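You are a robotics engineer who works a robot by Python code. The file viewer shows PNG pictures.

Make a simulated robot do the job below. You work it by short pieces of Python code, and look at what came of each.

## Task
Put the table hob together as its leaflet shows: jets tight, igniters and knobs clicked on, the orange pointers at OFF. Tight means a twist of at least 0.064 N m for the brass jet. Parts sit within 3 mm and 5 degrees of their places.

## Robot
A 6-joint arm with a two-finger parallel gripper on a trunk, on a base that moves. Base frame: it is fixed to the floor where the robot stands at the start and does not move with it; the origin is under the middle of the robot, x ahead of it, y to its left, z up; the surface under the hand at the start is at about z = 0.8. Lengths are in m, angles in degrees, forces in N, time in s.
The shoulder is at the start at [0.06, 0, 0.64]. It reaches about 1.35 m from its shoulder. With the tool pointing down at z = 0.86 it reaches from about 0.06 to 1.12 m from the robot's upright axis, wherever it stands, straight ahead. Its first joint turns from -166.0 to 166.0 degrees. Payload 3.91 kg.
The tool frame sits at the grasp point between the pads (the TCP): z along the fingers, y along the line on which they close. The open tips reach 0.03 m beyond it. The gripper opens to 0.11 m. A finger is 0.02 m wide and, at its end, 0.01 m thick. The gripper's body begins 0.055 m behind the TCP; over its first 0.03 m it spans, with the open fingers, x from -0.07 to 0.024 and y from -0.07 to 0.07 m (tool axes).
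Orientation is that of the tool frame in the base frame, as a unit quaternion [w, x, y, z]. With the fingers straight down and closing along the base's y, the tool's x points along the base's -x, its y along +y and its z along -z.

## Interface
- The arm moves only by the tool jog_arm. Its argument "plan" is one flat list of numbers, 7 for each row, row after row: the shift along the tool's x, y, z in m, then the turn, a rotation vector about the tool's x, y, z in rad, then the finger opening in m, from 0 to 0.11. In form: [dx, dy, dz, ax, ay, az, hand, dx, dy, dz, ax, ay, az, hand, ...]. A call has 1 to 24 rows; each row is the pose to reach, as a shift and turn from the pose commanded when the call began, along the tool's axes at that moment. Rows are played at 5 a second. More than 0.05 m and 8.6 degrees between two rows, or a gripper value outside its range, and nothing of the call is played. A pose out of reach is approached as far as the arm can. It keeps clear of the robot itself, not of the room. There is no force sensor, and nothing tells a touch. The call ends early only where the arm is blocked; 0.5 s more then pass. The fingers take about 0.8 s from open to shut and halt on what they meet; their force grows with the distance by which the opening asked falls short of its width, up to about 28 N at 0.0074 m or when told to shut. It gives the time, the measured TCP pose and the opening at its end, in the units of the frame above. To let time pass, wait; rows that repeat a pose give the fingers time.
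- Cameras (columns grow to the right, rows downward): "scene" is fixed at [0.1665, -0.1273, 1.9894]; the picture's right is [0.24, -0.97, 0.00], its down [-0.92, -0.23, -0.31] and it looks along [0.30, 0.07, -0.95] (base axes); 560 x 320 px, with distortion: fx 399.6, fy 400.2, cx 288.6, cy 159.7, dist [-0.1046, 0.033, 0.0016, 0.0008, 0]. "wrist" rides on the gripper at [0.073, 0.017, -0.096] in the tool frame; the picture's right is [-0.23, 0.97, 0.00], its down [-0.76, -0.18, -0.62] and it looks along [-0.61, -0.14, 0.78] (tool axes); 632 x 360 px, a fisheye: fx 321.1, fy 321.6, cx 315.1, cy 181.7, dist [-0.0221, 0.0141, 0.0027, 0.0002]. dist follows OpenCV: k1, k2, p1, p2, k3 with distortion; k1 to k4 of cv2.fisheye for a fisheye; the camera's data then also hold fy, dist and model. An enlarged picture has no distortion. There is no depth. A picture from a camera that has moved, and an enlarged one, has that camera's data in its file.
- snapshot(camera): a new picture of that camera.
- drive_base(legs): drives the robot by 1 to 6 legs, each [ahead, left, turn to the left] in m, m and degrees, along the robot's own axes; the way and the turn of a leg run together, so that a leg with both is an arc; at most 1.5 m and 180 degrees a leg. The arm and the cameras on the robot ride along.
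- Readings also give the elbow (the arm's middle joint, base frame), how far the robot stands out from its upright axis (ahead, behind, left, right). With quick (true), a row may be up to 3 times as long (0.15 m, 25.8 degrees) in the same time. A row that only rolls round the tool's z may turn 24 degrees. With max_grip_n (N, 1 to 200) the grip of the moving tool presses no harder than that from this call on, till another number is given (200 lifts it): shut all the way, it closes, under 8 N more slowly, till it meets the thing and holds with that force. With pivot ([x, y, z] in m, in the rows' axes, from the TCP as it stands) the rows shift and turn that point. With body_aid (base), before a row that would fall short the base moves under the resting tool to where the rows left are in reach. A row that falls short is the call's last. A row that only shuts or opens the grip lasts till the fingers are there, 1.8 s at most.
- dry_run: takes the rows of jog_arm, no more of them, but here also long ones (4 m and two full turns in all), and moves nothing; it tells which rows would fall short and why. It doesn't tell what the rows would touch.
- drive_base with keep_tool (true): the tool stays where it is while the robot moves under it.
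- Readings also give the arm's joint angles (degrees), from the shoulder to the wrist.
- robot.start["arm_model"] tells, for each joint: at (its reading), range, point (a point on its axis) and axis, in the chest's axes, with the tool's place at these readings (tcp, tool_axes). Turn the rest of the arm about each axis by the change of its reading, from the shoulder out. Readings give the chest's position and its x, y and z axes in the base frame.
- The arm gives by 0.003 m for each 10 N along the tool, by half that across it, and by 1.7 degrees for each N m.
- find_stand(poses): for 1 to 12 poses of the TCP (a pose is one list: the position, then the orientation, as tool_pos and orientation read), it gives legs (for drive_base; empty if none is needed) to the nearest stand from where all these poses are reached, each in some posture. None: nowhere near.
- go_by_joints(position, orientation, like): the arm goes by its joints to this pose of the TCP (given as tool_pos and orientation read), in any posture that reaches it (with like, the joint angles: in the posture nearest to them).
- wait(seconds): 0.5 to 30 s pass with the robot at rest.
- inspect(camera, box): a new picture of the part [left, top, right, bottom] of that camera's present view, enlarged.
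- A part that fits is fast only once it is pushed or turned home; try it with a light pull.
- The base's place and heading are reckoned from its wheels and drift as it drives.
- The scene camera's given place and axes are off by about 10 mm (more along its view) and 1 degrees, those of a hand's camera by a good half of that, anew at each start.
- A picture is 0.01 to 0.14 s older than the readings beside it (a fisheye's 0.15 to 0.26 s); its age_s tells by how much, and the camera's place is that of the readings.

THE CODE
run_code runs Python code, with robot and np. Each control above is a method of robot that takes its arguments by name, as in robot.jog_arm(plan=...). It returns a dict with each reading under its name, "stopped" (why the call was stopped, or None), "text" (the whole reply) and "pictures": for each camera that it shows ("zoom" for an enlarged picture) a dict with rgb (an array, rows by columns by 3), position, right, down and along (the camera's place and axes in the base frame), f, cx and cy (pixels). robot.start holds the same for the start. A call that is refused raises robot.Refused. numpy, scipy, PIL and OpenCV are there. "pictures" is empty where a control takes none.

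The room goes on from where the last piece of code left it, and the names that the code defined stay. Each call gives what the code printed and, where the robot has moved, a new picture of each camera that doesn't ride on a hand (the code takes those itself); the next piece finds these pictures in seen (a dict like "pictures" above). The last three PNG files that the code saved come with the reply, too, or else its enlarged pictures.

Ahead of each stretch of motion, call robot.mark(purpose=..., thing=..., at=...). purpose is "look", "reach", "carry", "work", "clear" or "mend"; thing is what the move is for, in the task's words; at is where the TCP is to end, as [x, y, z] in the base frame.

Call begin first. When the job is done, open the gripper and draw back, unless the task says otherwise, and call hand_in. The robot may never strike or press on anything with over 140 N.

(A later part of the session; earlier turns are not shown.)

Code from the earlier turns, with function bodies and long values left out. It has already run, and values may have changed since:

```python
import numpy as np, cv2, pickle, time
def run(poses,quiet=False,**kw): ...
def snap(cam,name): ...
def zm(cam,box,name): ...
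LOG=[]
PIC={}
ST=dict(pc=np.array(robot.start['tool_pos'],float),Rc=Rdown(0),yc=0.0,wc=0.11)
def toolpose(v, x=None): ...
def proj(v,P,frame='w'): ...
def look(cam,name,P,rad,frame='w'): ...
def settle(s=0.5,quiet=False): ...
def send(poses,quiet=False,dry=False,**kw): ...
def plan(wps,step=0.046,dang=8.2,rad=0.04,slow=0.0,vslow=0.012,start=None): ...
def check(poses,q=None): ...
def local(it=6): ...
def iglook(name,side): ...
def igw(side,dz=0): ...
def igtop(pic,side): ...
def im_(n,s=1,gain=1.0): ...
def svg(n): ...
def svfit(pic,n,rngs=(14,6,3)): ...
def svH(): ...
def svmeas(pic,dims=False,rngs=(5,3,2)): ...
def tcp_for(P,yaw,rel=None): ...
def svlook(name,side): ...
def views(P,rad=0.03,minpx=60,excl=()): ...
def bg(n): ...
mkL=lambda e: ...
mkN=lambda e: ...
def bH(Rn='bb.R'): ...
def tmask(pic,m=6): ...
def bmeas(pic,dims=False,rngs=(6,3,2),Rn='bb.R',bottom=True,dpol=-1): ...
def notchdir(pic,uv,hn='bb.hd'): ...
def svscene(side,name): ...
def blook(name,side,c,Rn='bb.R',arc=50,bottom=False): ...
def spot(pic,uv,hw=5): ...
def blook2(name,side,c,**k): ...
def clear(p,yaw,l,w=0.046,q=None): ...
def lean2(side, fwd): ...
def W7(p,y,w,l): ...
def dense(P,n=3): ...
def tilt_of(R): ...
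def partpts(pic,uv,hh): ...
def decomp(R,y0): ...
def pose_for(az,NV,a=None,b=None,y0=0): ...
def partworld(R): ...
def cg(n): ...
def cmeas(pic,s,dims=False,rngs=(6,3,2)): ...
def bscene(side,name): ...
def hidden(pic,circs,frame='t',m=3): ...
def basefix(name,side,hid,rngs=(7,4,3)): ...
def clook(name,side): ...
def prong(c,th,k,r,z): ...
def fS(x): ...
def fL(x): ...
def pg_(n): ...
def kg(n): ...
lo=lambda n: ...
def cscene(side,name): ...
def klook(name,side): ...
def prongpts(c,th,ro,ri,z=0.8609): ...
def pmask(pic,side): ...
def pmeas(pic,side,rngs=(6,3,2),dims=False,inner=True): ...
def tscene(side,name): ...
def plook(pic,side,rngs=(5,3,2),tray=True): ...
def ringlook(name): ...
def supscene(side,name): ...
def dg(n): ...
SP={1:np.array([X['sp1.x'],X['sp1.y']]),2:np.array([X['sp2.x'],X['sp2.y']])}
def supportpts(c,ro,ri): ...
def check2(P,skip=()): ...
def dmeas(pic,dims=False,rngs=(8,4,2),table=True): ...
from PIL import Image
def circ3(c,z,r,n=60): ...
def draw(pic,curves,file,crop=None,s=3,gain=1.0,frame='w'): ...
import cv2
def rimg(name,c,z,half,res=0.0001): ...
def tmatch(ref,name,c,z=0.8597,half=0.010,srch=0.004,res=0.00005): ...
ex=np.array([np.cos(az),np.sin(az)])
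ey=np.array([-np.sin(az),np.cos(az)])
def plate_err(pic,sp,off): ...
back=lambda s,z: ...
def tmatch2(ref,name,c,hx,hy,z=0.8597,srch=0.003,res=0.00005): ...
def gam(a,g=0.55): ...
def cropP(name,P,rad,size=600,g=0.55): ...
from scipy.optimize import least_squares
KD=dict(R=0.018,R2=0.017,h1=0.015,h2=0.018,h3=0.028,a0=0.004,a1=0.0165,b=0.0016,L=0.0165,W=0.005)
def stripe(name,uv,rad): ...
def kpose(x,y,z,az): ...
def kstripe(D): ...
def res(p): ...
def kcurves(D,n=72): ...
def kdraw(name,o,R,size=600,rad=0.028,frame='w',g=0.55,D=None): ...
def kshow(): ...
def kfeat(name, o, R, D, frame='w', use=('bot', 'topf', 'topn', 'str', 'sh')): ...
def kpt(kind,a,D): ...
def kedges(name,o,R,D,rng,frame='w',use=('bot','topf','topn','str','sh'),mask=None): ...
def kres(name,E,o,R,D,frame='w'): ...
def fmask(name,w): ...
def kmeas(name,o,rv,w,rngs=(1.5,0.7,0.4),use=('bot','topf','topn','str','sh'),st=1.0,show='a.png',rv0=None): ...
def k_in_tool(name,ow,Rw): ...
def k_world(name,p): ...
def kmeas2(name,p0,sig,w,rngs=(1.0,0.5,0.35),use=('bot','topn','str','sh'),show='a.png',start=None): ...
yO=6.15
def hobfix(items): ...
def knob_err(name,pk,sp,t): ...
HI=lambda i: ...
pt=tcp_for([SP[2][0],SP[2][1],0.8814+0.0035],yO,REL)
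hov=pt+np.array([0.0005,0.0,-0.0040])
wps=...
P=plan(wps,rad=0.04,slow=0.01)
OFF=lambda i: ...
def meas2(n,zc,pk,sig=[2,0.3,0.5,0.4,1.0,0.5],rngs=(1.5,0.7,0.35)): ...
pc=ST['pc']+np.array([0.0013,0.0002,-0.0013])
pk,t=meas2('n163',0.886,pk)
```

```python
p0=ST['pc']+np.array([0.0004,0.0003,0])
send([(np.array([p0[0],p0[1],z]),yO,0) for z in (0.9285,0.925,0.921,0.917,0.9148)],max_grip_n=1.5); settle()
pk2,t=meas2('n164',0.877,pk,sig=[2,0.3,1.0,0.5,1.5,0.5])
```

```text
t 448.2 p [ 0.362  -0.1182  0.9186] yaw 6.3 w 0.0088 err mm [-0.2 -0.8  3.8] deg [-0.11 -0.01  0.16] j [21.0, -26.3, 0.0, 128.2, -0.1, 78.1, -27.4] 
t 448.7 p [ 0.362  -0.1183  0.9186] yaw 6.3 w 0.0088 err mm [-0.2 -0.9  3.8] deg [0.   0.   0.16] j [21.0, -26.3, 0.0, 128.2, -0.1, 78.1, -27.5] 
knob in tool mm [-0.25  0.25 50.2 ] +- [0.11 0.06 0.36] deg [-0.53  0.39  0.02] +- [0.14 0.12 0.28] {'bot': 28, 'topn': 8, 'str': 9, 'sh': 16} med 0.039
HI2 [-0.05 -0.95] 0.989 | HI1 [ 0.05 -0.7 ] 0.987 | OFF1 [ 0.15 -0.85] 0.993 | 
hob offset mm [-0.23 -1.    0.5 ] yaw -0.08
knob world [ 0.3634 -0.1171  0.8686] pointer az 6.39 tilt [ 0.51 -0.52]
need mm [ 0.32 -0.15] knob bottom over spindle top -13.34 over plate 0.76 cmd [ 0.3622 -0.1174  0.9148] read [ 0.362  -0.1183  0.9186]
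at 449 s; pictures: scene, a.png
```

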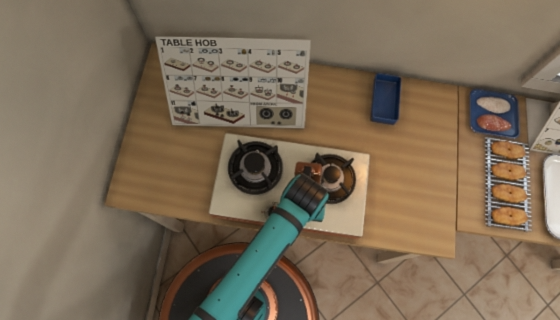

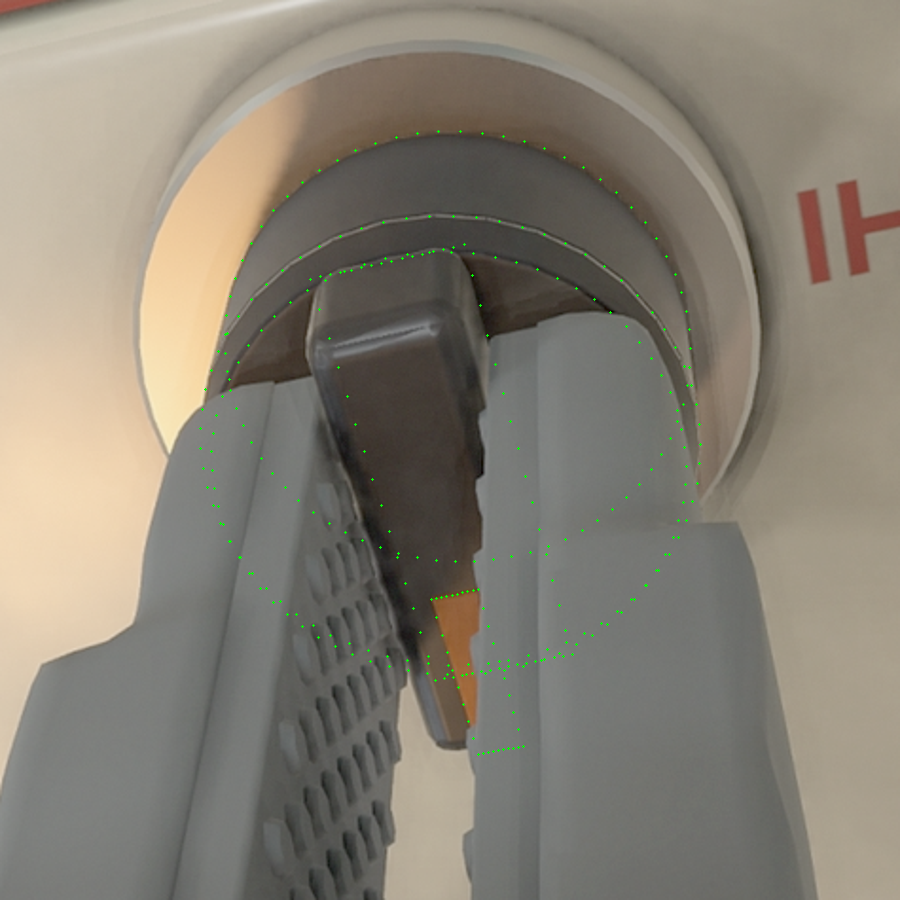

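```python
robot.mark(purpose='work',thing='press the second knob home',at=[0.3625,-0.1175,0.916])
p0=ST['pc'].copy(); p0[1]-=0.0002
send([(np.array([p0[0],p0[1],z]),yO,0) for z in (0.910,0.904,0.899,0.8975,0.8975,0.904,0.9115)])
```

```text
t 450.5 p [ 0.3625 -0.1151  0.9155] yaw 6.3 w 0.0095 err mm [0.3 2.5 4. ] deg [0.   0.   0.16] j [21.1, -26.3, 0.0, 128.4, 0.0, 77.8, -27.5]
at 451 s; pictures: scene
```

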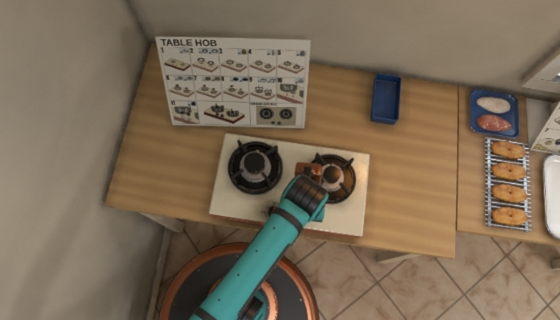

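```python
robot.mark(purpose='work',thing='light pull on the second knob',at=[0.3625,-0.1170,0.920])
send([(np.array([p0[0],p0[1],z]),yO,0) for z in (0.9130,0.9140,0.9150,0.9160,0.9170,0.9180)]); settle()
st=pk2.copy(); st[2]=0.0505
pk3,t=meas2('n165',0.877,st,sig=[2,0.3,3,0.5,1.5,1.0],rngs=(2,1,0.5,0.35))
Image.fromarray(np.hstack([gam(PIC['n164']['rgb'],0.7),gam(PIC['n165']['rgb'],0.7)])).save('b.png')
```

```text
t 452.0 p [ 0.3632 -0.1168  0.9215] yaw 6.3 w 0.0092 err mm [1.  0.8 3.5] deg [0.   0.   0.16] j [21.2, -26.4, 0.0, 128.0, 0.0, 78.4, -27.6] 
t 452.5 p [ 0.3631 -0.1168  0.9217] yaw 6.4 w 0.0092 err mm [0.9 0.8 3.7] deg [0.   0.   0.27] j [21.2, -26.4, 0.0, 128.0, 0.0, 78.4, -27.7] 
knob in tool mm [-0.44  0.16 48.22] +- [0.08 0.05 0.26] deg [-0.27  0.2   0.01] +- [0.13 0.11 0.33] {'bot': 26, 'topn': 6, 'str': 9, 'sh': 16} med 0.025
HI2 [0.55 0.1 ] 0.99 | HI1 [0.65 0.2 ] 0.987 | OFF1 [0.65 0.05] 0.992 | 
hob offset mm [0.48 0.07 0.18] yaw -0.1
knob world [ 0.3636 -0.1165  0.8736] pointer az 6.36 tilt [ 0.2  -0.33]
need mm [0.88 0.28] knob bottom over spindle top -7.98 over plate 6.12 cmd [ 0.3622 -0.1176  0.918 ] read [ 0.3631 -0.1168  0.9217]
at 452 s; pictures: scene, a.png, b.png
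```

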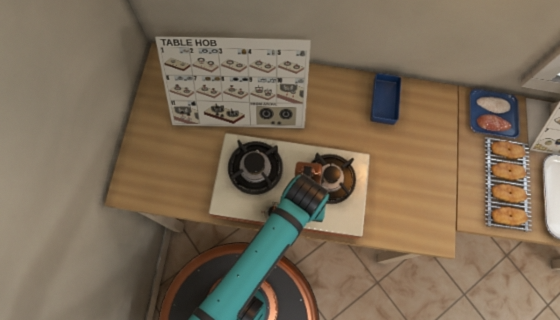

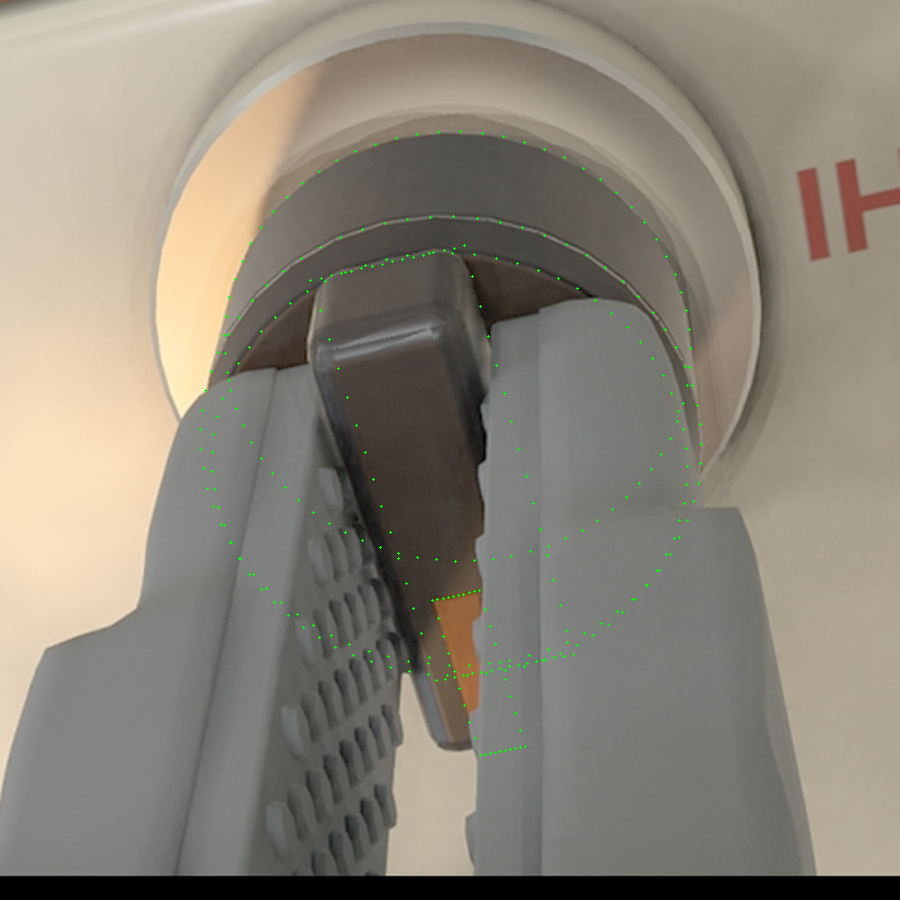

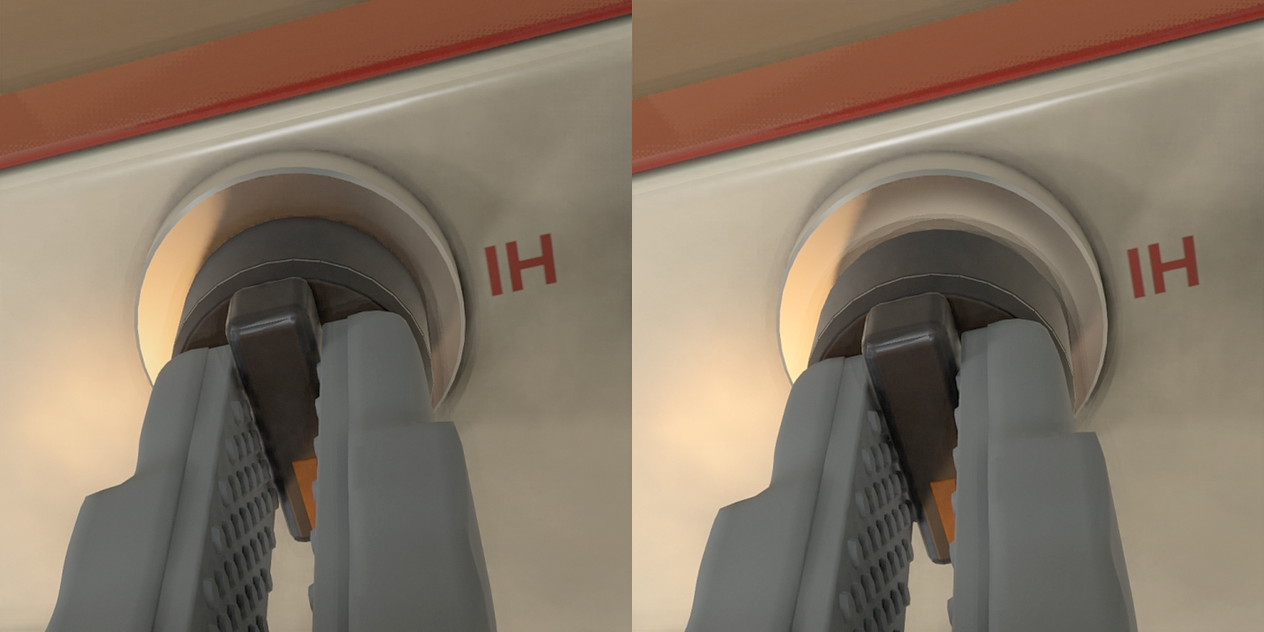

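```python
def fimg(name,yc,zc=0.016,hy=0.008,hz=0.012,res=0.00004,x=0.0102):
    v=PIC[name]; gy=np.arange(-hy,hy,res)+yc; gz=np.arange(-hz,hz,res)+zc
    Y,Z=np.meshgrid(gy,gz); u=proj(v,np.c_[np.full(Y.size,x),Y.ravel(),Z.ravel()],'t').reshape(*Y.shape,2).astype(np.float32)
    return cv2.remap(v['rgb'],u[...,0],u[...,1],cv2.INTER_LINEAR)
names=['n143','n144','n146','n147','n148','n149','n152','n153','n154','n155','n156','n157','n160','n161','n164','n165']
Image.fromarray(gam(np.hstack([fimg('n146',0.011),fimg('n146',-0.011),fimg('n157',0.011),fimg('n157',-0.011)]))[::-1]).save('a.png')
def edge_img(a):
    g=np.log(a.astype(np.float32).sum(-1)+20); g=cv2.GaussianBlur(g,(0,0),3); return np.abs(cv2.Sobel(g,cv2.CV_32F,1,0))
for n in names:
    out=[]
    for yc in (0.0095,-0.0095):
        A=edge_img(fimg('n146',yc,hy=0.003,hz=0.008,zc=0.018)); B=edge_img(fimg(n,yc,hy=0.0045,hz=0.0085,zc=0.018))
        m=cv2.matchTemplate(B,A,cv2.TM_CCOEFF_NORMED); _,mx,_,loc=cv2.minMaxLoc(m)
        out+=[(loc[0]-(m.shape[1]-1)/2)*0.04,mx]
    print(n,np.round(out,2),'gap change',round(out[0]-out[2],2),'read',LOG[PIC[n]['stop']-1]['w'])
```

```text
n143 [ 0.14  0.78 -0.06  0.85] gap change 0.2 read 0.0089
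n144 [-0.02  0.94 -0.02  0.85] gap change 0.0 read 0.0089
n146 [0.02 0.99 0.02 0.98] gap change 0.0 read 0.0089
n147 [-0.02  0.95 -0.02  0.95] gap change 0.0 read 0.0089
n148 [ 0.46  0.91 -0.54  0.93] gap change 1.0 read 0.0097
n149 [ 0.02  0.91 -0.06  0.89] gap change 0.08 read 0.0092
n152 [-0.02  0.93 -0.06  0.92] gap change 0.04 read 0.0091
n153 [ 0.42  0.91 -0.46  0.93] gap change 0.88 read 0.0099
n154 [ 0.46  0.91 -0.46  0.91] gap change 0.92 read 0.0099
n155 [ 0.42  0.91 -0.5   0.88] gap change 0.92 read 0.0099
n156 [ 0.42  0.9  -0.5   0.92] gap change 0.92 read 0.0099
n157 [ 0.5   0.91 -0.58  0.94] gap change 1.08 read 0.0101
n160 [ 0.54  0.88 -0.5   0.87] gap change 1.04 read 0.0088
n161 [ 0.1   0.9  -0.18  0.87] gap change 0.28 read 0.0088
n164 [ 0.1   0.9  -0.18  0.93] gap change 0.28 read 0.0088
n165 [ 0.18  0.93 -0.18  0.94] gap change 0.36 read 0.0092
at 452 s; pictures: a.png
```

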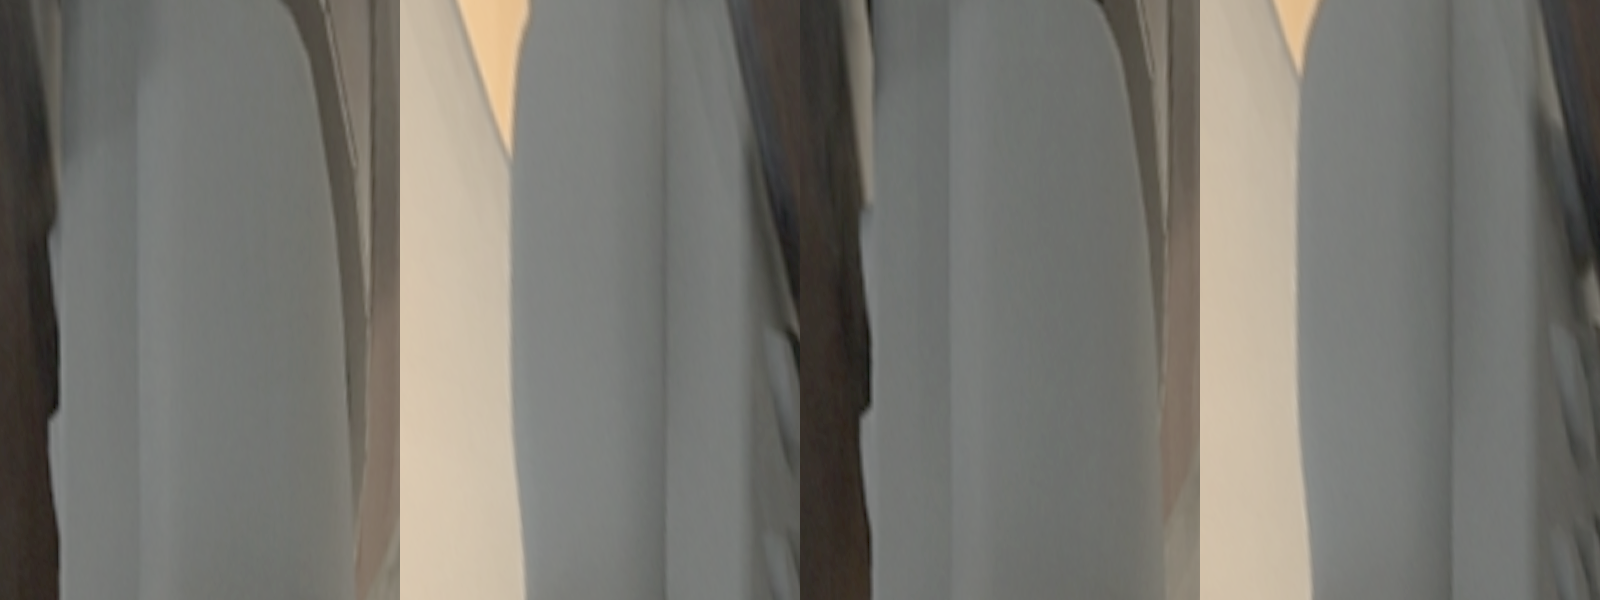

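```python
robot.mark(purpose='work',thing='lift the second knob clear and press it home again',at=[0.3628,-0.1170,0.916])
send([(np.array([p0[0],p0[1],z]),yO,0) for z in (0.919,0.920,0.921,0.922)]); settle()
pk4,t=meas2('n166',0.877,pk3,sig=[2,0.3,0.3,0.5,1.0,0.5])
def hand_true(n,t):
    o,R=toolpose(PIC[n]); z=o[2]-t[2]; print('hand true',(o-t[:3]).round(4),'true-cmd mm',((o-t[:3]-ST['pc'])*1000).round(2)); return o-t[:3]
hand_true('n166',t)
def gap(n):
    out=[]
    for yc in (0.0095,-0.0095):
        A=edge_img(fimg('n146',yc,hy=0.003,hz=0.008,zc=0.018)); B=edge_img(fimg(n,yc,hy=0.0045,hz=0.0085,zc=0.018))
        m=cv2.matchTemplate(B,A,cv2.TM_CCOEFF_NORMED); _,mx,_,loc=cv2.minMaxLoc(m); out.append((loc[0]-(m.shape[1]-1)/2)*0.04)
    print('gap over full squeeze',round(out[0]-out[1],2))
gap('n166')
```

```text
t 453.7 p [ 0.363  -0.1173  0.9237] yaw 6.4 w 0.0092 err mm [0.8 0.3 1.7] deg [0.   0.   0.27] j [21.2, -26.4, 0.0, 127.7, 0.0, 78.7, -27.6] 
t 454.2 p [ 0.363  -0.1173  0.9239] yaw 6.4 w 0.0092 err mm [0.8 0.3 1.9] deg [-0.01  0.11  0.27] j [21.2, -26.4, 0.0, 127.6, 0.0, 78.8, -27.6] 
knob in tool mm [-0.35  0.22 48.15] +- [0.08 0.05 0.23] deg [-0.43  0.23 -0.12] +- [0.14 0.11 0.28] {'bot': 29, 'topn': 6, 'str': 9, 'sh': 16} med 0.028
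HI2 [-0.45  0.2 ] 0.99 | HI1 [-0.45 -0.3 ] 0.987 | OFF1 [-0.65 -0.  ] 0.992 | 
hob offset mm [-0.05  0.28 -0.96] yaw 0.05
knob world [ 0.3632 -0.1162  0.8755] pointer az 6.69 tilt [ 0.3  -0.46]
need mm [0.81 0.15] knob bottom over spindle top -4.9 over plate 9.2 cmd [ 0.3622 -0.1176  0.922 ] read [ 0.363  -0.1173  0.9239]
hand true [ 0.3629 -0.1168  0.9246] true-cmd mm [0.7  0.84 2.64]
gap over full squeeze 0.32
at 454 s; pictures: scene, a.png
```

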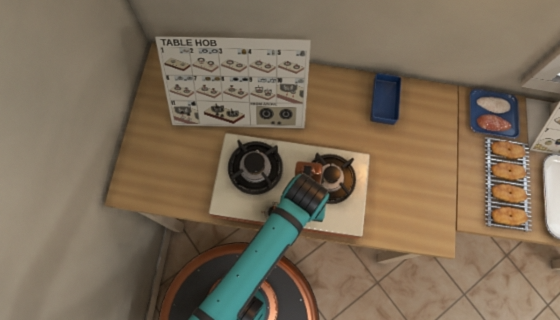

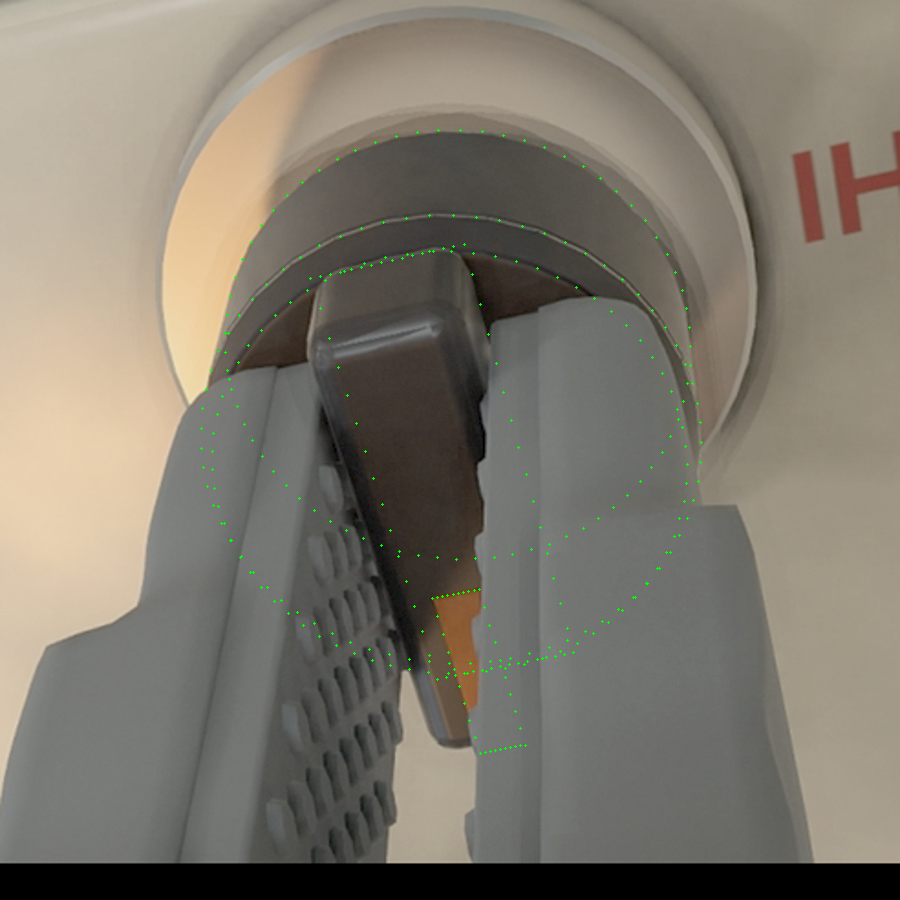

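```python
q=np.array([0.3622,-0.1176])
send([(np.array([q[0],q[1],z]),yO,0) for z in (0.930,0.944,0.956,0.960,0.955,0.943,0.934,0.9295)]); settle()
pk,t=meas2('n167',0.886,pk4); hand_true('n167',t); gap('n167')
```

```text
t 456.2 p [ 0.3631 -0.1161  0.933 ] yaw 6.4 w 0.0092 err mm [0.9 1.5 3.5] deg [-0.02  0.34  0.27] j [21.0, -26.5, 0.0, 126.8, -0.1, 79.8, -27.4] 
t 456.7 p [ 0.3632 -0.1161  0.9328] yaw 6.4 w 0.0092 err mm [1.  1.5 3.3] deg [-0.02  0.34  0.27] j [21.0, -26.5, 0.0, 126.8, -0.1, 79.8, -27.4] 
knob in tool mm [-5.500e-01  3.000e-02  4.863e+01] +- [0.07 0.04 0.24] deg [-0.14  0.19  0.13] +- [0.12 0.11 0.3 ] {'bot': 26, 'topn': 6, 'str': 9, 'sh': 16} med 0.02
HI2 [-0.1   0.35] 0.987 | HI1 [-0.1  0.2] 0.988 | OFF1 [-0.15  0.3 ] 0.991 | 
hob offset mm [ 0.02  0.37 -0.29] yaw 0.02
knob world [ 0.3638 -0.1159  0.8839] pointer az 6.4 tilt [ 0.32 -0.17]
need mm [0.29 0.03] knob bottom over spindle top 2.78 over plate 16.88 cmd [ 0.3622 -0.1176  0.9295] read [ 0.3632 -0.1161  0.9328]
hand true [ 0.3633 -0.1165  0.9328] true-cmd mm [1.1  1.14 3.31]
gap over full squeeze 0.32
at 457 s; pictures: scene, a.png
```

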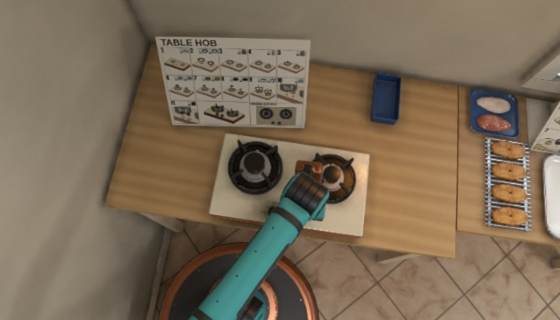

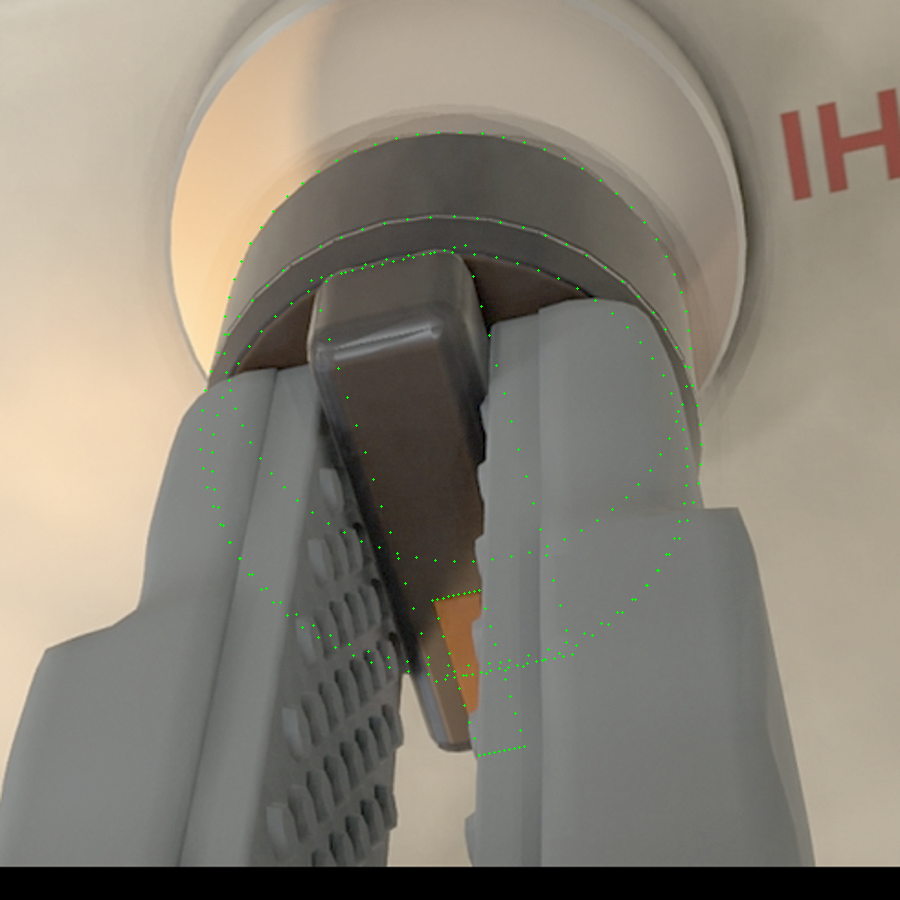

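```python
send([(np.array([q[0],q[1],z]),yO,0) for z in (0.9265,0.922,0.917,0.9125)]); print(ST['p'])
if ST['p'][2]<0.9195:
    send([(np.array([q[0],q[1],z]),yO,0) for z in (0.908,0.903,0.899,0.8975,0.8975,0.903,0.908,0.9115)]); settle()
    pk2,t=meas2('n168',0.877,pk); hand_true('n168',t); gap('n168')
```

```text
t 457.8 p [ 0.3625 -0.1181  0.9171] yaw 6.4 w 0.0092 err mm [ 0.3 -0.5  4.6] deg [-0.02  0.34  0.27] j [21.0, -26.2, 0.0, 128.3, -0.1, 78.0, -27.5] 
[ 0.3625 -0.1181  0.9171]
t 459.7 p [ 0.3632 -0.1166  0.9146] yaw 6.4 w 0.0092 err mm [1.  1.  3.1] deg [-0.11 -0.01  0.27] j [21.0, -26.3, 0.0, 128.5, -0.1, 77.7, -27.4] 
t 460.2 p [ 0.3632 -0.1166  0.9146] yaw 6.4 w 0.0092 err mm [1.  1.  3.1] deg [-0.23 -0.01  0.27] j [21.0, -26.3, 0.0, 128.5, -0.1, 77.7, -27.4] 
knob in tool mm [-0.26  0.35 48.05] +- [0.09 0.05 0.29] deg [-0.62  0.6   0.02] +- [0.14 0.12 0.29] {'bot': 28, 'topn': 5, 'str': 9, 'sh': 16} med 0.033
HI2 [-0.5  0.3] 0.991 | HI1 [-0.45 -0.15] 0.987 | OFF1 [-0.65  0.05] 0.992 | 
hob offset mm [-0.13  0.36 -0.84] yaw -0.0
knob world [ 0.3635 -0.1157  0.8674] pointer az 6.44 tilt [ 0.56 -0.46]
need mm [ 0.42 -0.21] knob bottom over spindle top -13.18 over plate 0.92 cmd [ 0.3622 -0.1176  0.9115] read [ 0.3632 -0.1166  0.9146]
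hand true [ 0.3633 -0.1164  0.9163] true-cmd mm [1.08 1.22 4.77]
gap over full squeeze 0.28
at 460 s; pictures: scene, a.png
```

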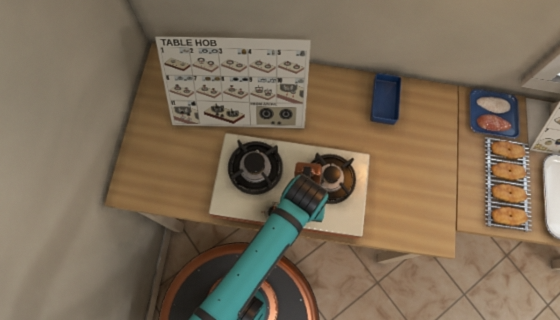

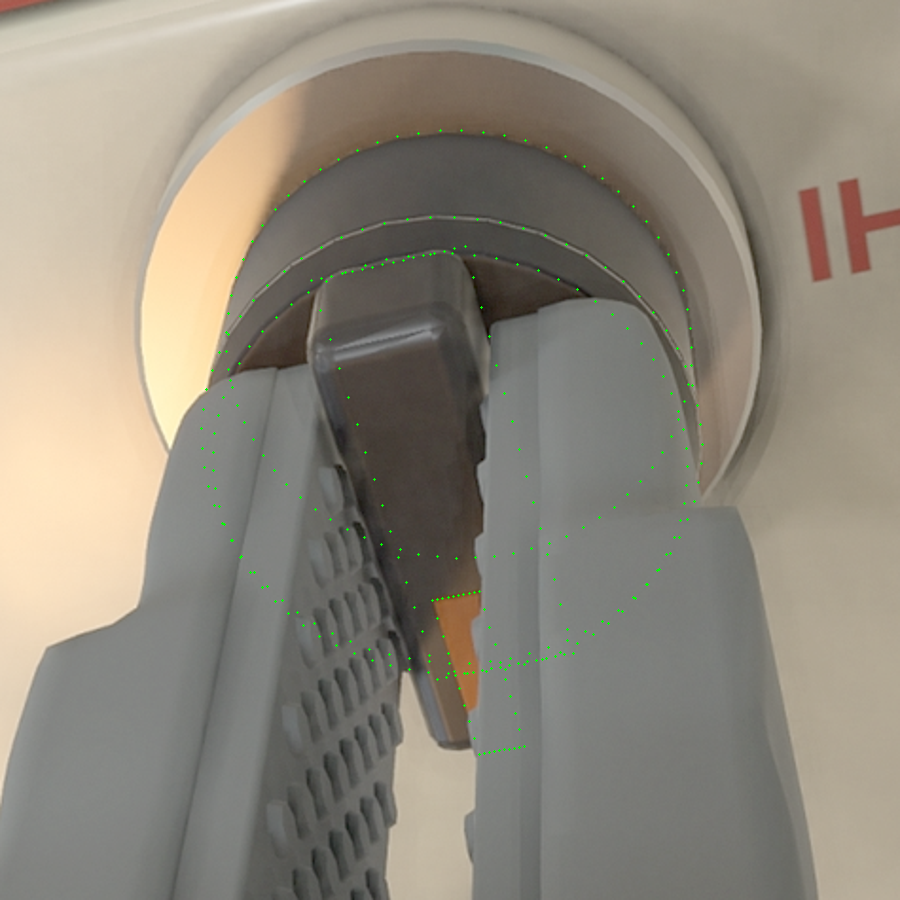

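```python
robot.mark(purpose='work',thing='light pull on the second knob',at=[0.3630,-0.1166,0.917])
send([(np.array([q[0],q[1],z]),yO,0) for z in (0.9127,0.9136,0.9144,0.9150)]); settle()
pk3,t=meas2('n169',0.877,pk2); hand_true('n169',t); gap('n169')
Image.fromarray(np.hstack([gam(PIC['n168']['rgb'],0.7),gam(PIC['n169']['rgb'],0.7)])).save('b.png')
```

```text
t 461.2 p [ 0.3632 -0.1167  0.9146] yaw 6.4 w 0.0092 err mm [ 1.   0.9 -0.4] deg [-0.01  0.11  0.27] j [21.1, -26.3, 0.0, 128.5, 0.0, 77.8, -27.6] 
t 461.7 p [ 0.3633 -0.1167  0.9147] yaw 6.4 w 0.0092 err mm [ 1.1  0.9 -0.3] deg [-0.01  0.11  0.27] j [21.1, -26.3, 0.0, 128.4, 0.0, 77.9, -27.5] 
knob in tool mm [-0.23  0.38 47.99] +- [0.11 0.05 0.34] deg [-0.72  0.52 -0.17] +- [0.15 0.13 0.29] {'bot': 28, 'topn': 6, 'str': 9, 'sh': 16} med 0.027
HI2 [-0.5  -0.15] 0.99 | HI1 [-0.35 -0.8 ] 0.986 | OFF1 [-0.65 -0.55] 0.993 | 
hob offset mm [ 0.04 -0.07 -1.2 ] yaw -0.06
knob world [ 0.3637 -0.116   0.8669] pointer az 6.6 tilt [ 0.68 -0.71]
need mm [ 0.33 -0.34] knob bottom over spindle top -13.25 over plate 0.85 cmd [ 0.3622 -0.1176  0.915 ] read [ 0.3633 -0.1167  0.9147]
hand true [ 0.3635 -0.1164  0.9161] true-cmd mm [1.34 1.2  1.14]
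gap over full squeeze 0.28
at 462 s; pictures: scene, a.png, b.png
```

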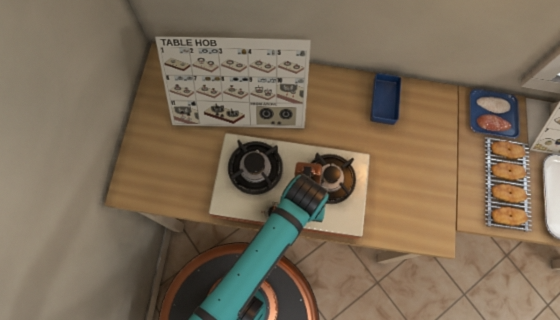

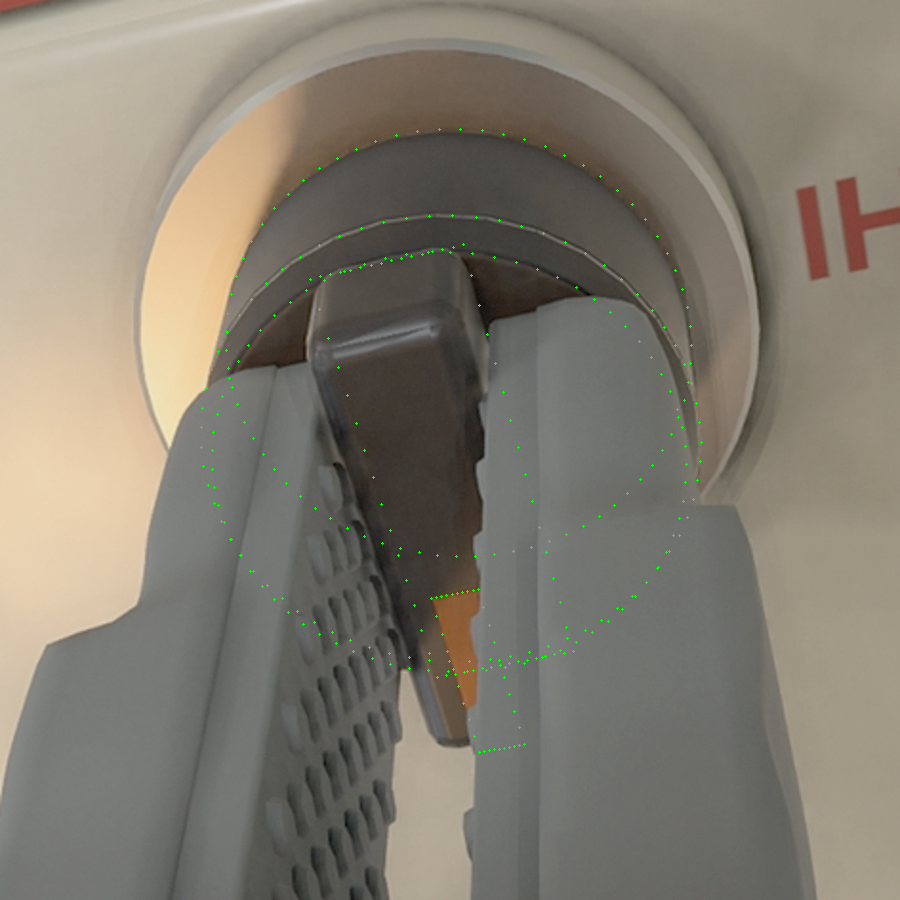

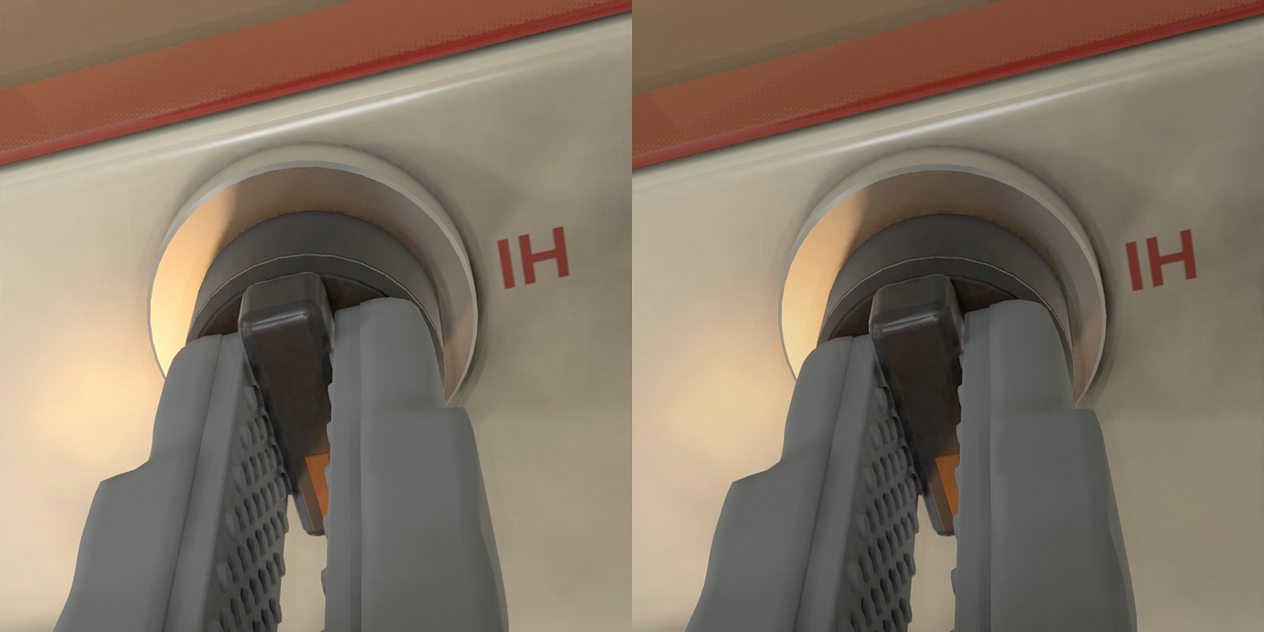

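```python
pc=ST['pc'].copy(); p1=np.array([pc[0],pc[1],0.9140])
wps=[(pc[0],pc[1],0.965,yO,0.04,0,0),(0.29,-0.34,1.02,yO,0.08,0,0)]
P=plan(wps,rad=0.03,start=(p1[0],p1[1],p1[2],yO,0.025,0,0))
for p in P: print(np.round(p[0],4),round(p[1],1),round(p[2],3))
check2(P); check(P)
robot.mark(purpose='clear',thing='second knob and the finished hob',at=[0.29,-0.34,1.02])
send([(p1,yO,0),(p1,yO,0.025)]+P,max_grip_n=8); settle()
zm('scene',[252,194,316,230],'sF1'); im=Image.fromarray(PIC['sF1']['rgb']); im.resize((im.width*2,im.height*2),Image.BICUBIC).save('a.png')
zm('scene',[200,128,384,240],'sF2'); im=Image.fromarray(gam(PIC['sF2']['rgb'],0.75)); im.resize((im.width*3,im.height*3),Image.BICUBIC).save('b.png')
snap('wrist','wF'); Image.fromarray(gam(PIC['wF']['rgb'],0.75)).resize((1264,720),Image.BICUBIC).save('c.png')
```

```text
[ 0.3622 -0.1176  0.9318] 6.2 0.03
[ 0.3577 -0.1314  0.9658] 6.2 0.042
[ 0.3452 -0.1699  0.9779] 6.2 0.049
[ 0.3325 -0.2091  0.9876] 6.2 0.056
[ 0.3197 -0.2484  0.9973] 6.2 0.064
[ 0.307  -0.2876  1.007 ] 6.2 0.071
[ 0.2953 -0.3236  1.0159] 6.2 0.077
[ 0.29 -0.34  1.02] 6.2 0.08
{'supL': (0.0826, 'fing', 0.0), 'supS': (0.0631, 'fing', 0.0), 'hob': (0.0463, 'fing', 0.0)}
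8 rows {'wall': (0.3935, 'fore', 1), 'back': (0.4313, 'copper', 0), 'leaf': (0.2417, 'copper', 0)} j7 -62..-27 end [ 55.9 -18.  112.2  -0.   85.8 -62. ]
t 464.9 p [ 0.2882 -0.3394  1.0249] yaw 6.0 w 0.0803 err mm [-1.8  0.6  4.9] deg [ 0.22  0.24 -0.19] j [56.2, -18.1, 0.0, 111.6, 0.0, 86.7, -62.2] 
t 465.4 p [ 0.2879 -0.339   1.025 ] yaw 6.0 w 0.0803 err mm [-2.1  1.   5. ] deg [ 0.22  0.24 -0.19] j [56.2, -18.1, 0.0, 111.7, 0.0, 86.7, -62.2]
at 465 s; pictures: scene, a.png, b.png, c.png
```

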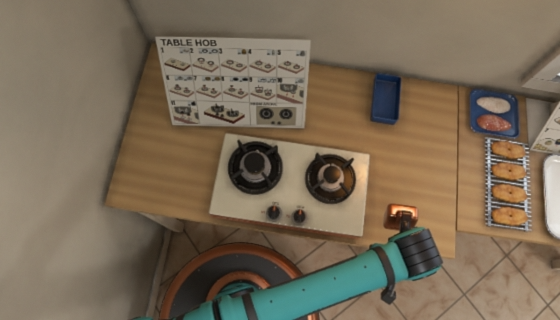

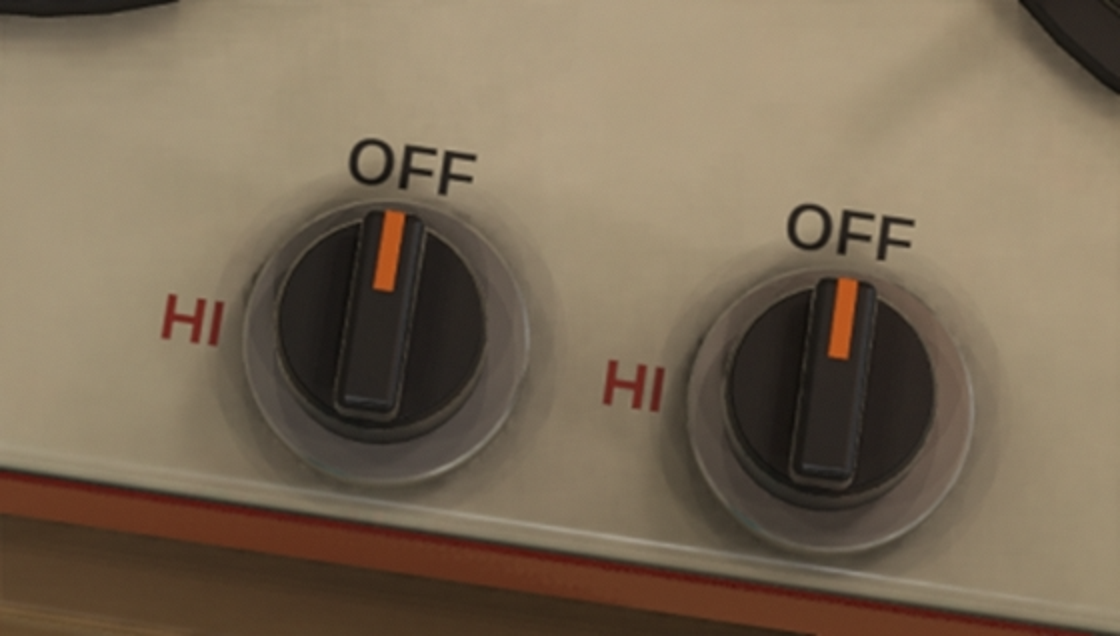

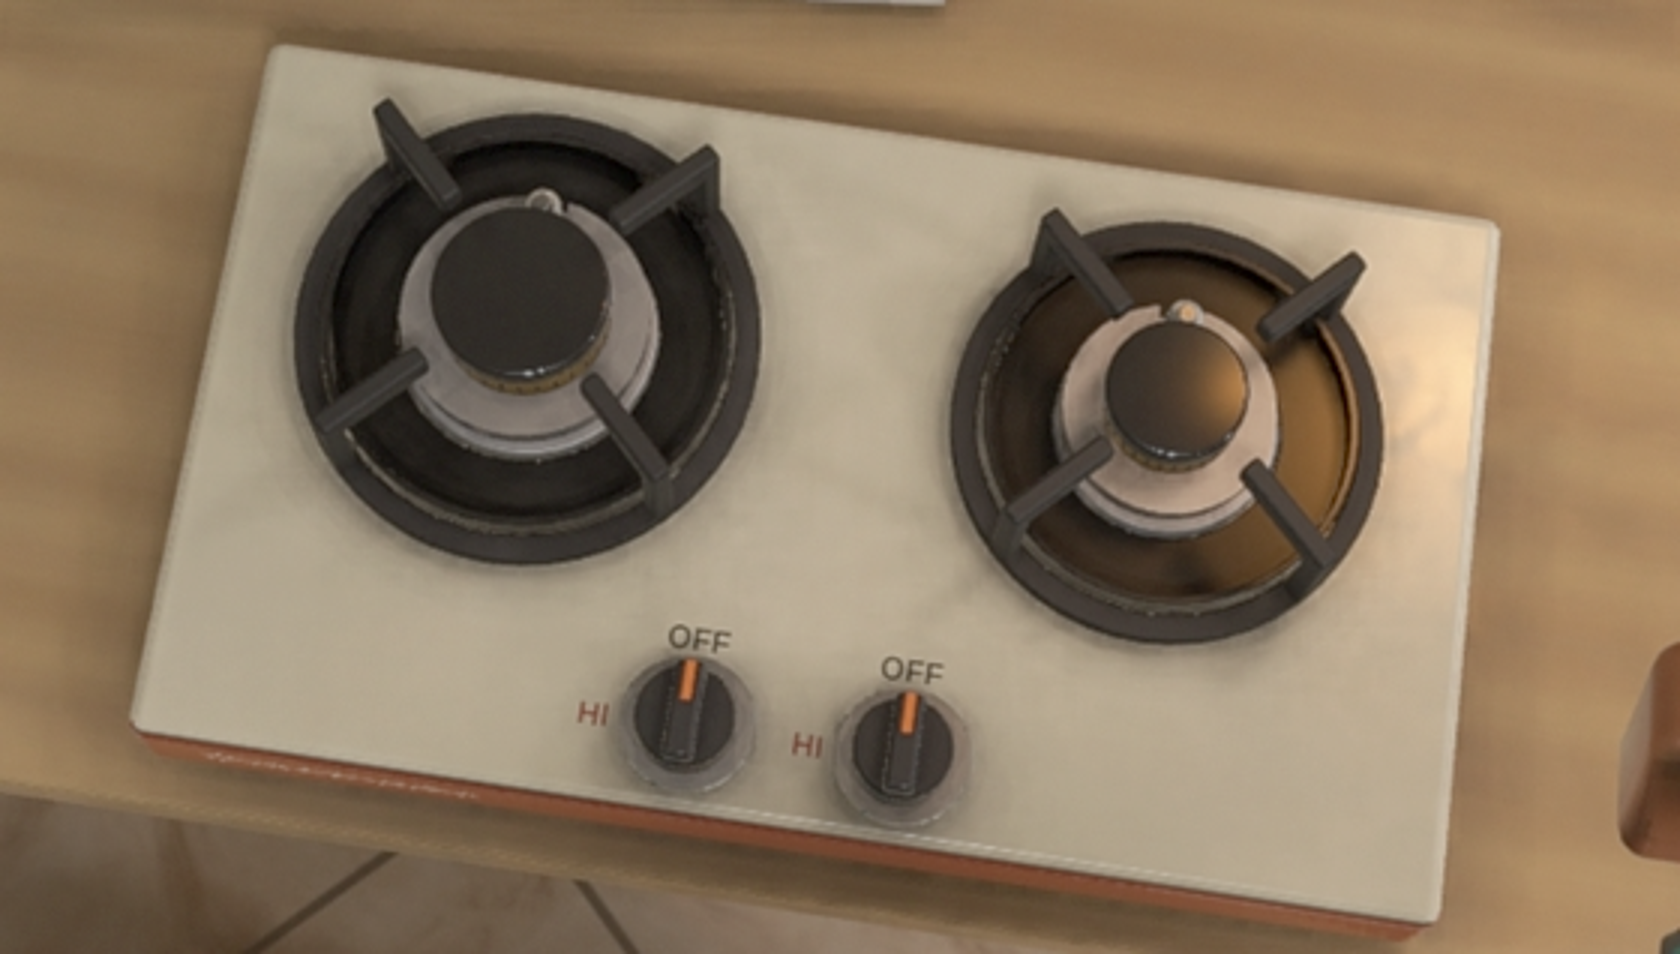

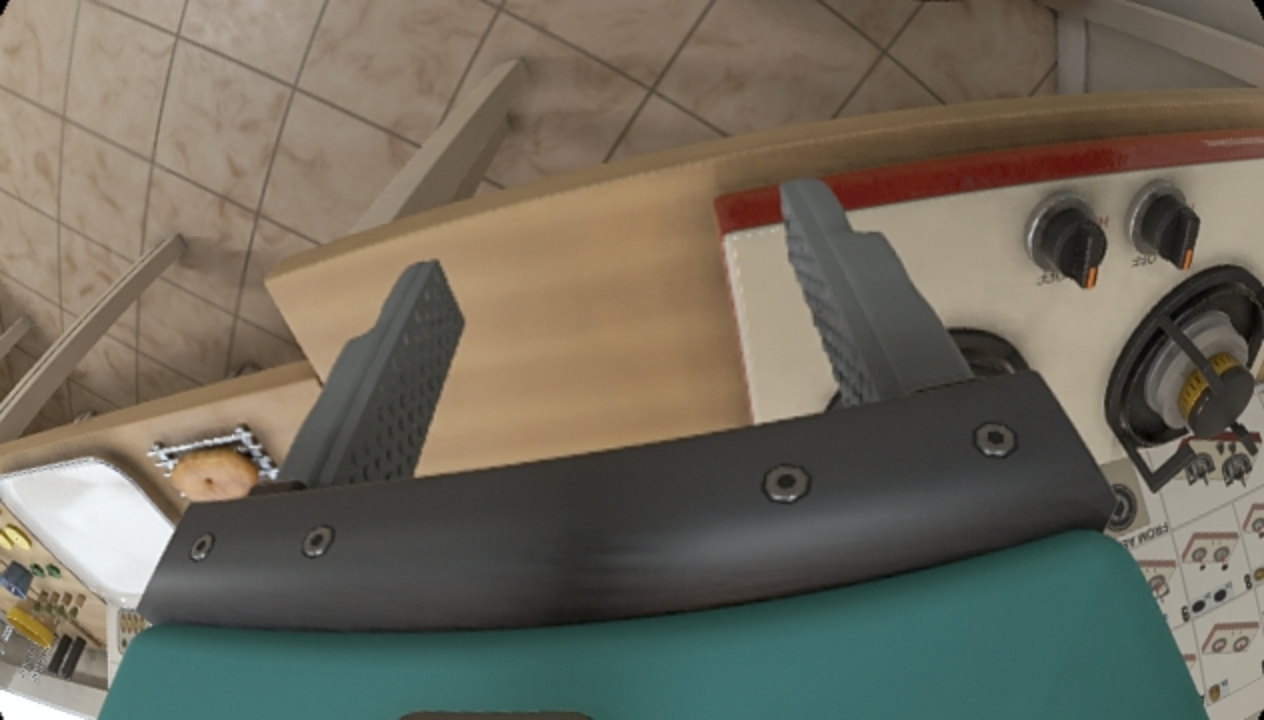

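```python
for i in (1,2):
    n='sFK%d'%i; look('scene',n,[SP[i][0],SP[i][1],0.882],0.03)
    p=np.array([SP[i][0],SP[i][1],np.radians(6.15)])
    for rng in (1.0,0.5):
        E=kedges(n,*kpose(p[0],p[1],0.868,p[2]),KD,rng,use=('str','topf'))
        s=least_squares(lambda p:kres(n,E,*kpose(p[0],p[1],0.868,p[2]),KD)/0.06,p,x_scale=[1e-3,1e-3,0.02],loss='soft_l1'); p=s.x
    print('knob',i,'off spindle mm',((p[:2]-SP[i])*1000).round(2),'pointer az',round(float(np.degrees(p[2])),2),'(hob axis 6.15)')
jL_=np.array([0.4734,0.0424]); jS_=np.array([0.4967,-0.1763])
ims=[]
for n,c in (('sFL',jL_),('sFS',jS_)):
    look('scene',n,[c[0]+0.012,c[1],0.89],0.05); ims.append(gam(rimg(n,c+0.0*ex,0.885,0.06,0.00016),0.7))
Image.fromarray(np.hstack(ims)).save('a.png')
snap('scene','sF')
Image.fromarray(np.vstack([PIC['s0']['rgb'],PIC['sF']['rgb']])).resize((1120,1280),Image.BICUBIC).save('b.png')
zm('scene',[362,66,410,130],'sFB'); Image.fromarray(gam(PIC['sFB']['rgb'],0.7)).resize((1120,636),Image.BICUBIC).save('c.png')
```

```text
knob 1 off spindle mm [ 0.01 -0.08] pointer az 5.74 (hob axis 6.15)
knob 2 off spindle mm [0.07 0.01] pointer az 6.39 (hob axis 6.15)
at 465 s; pictures: a.png, b.png, c.png
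```

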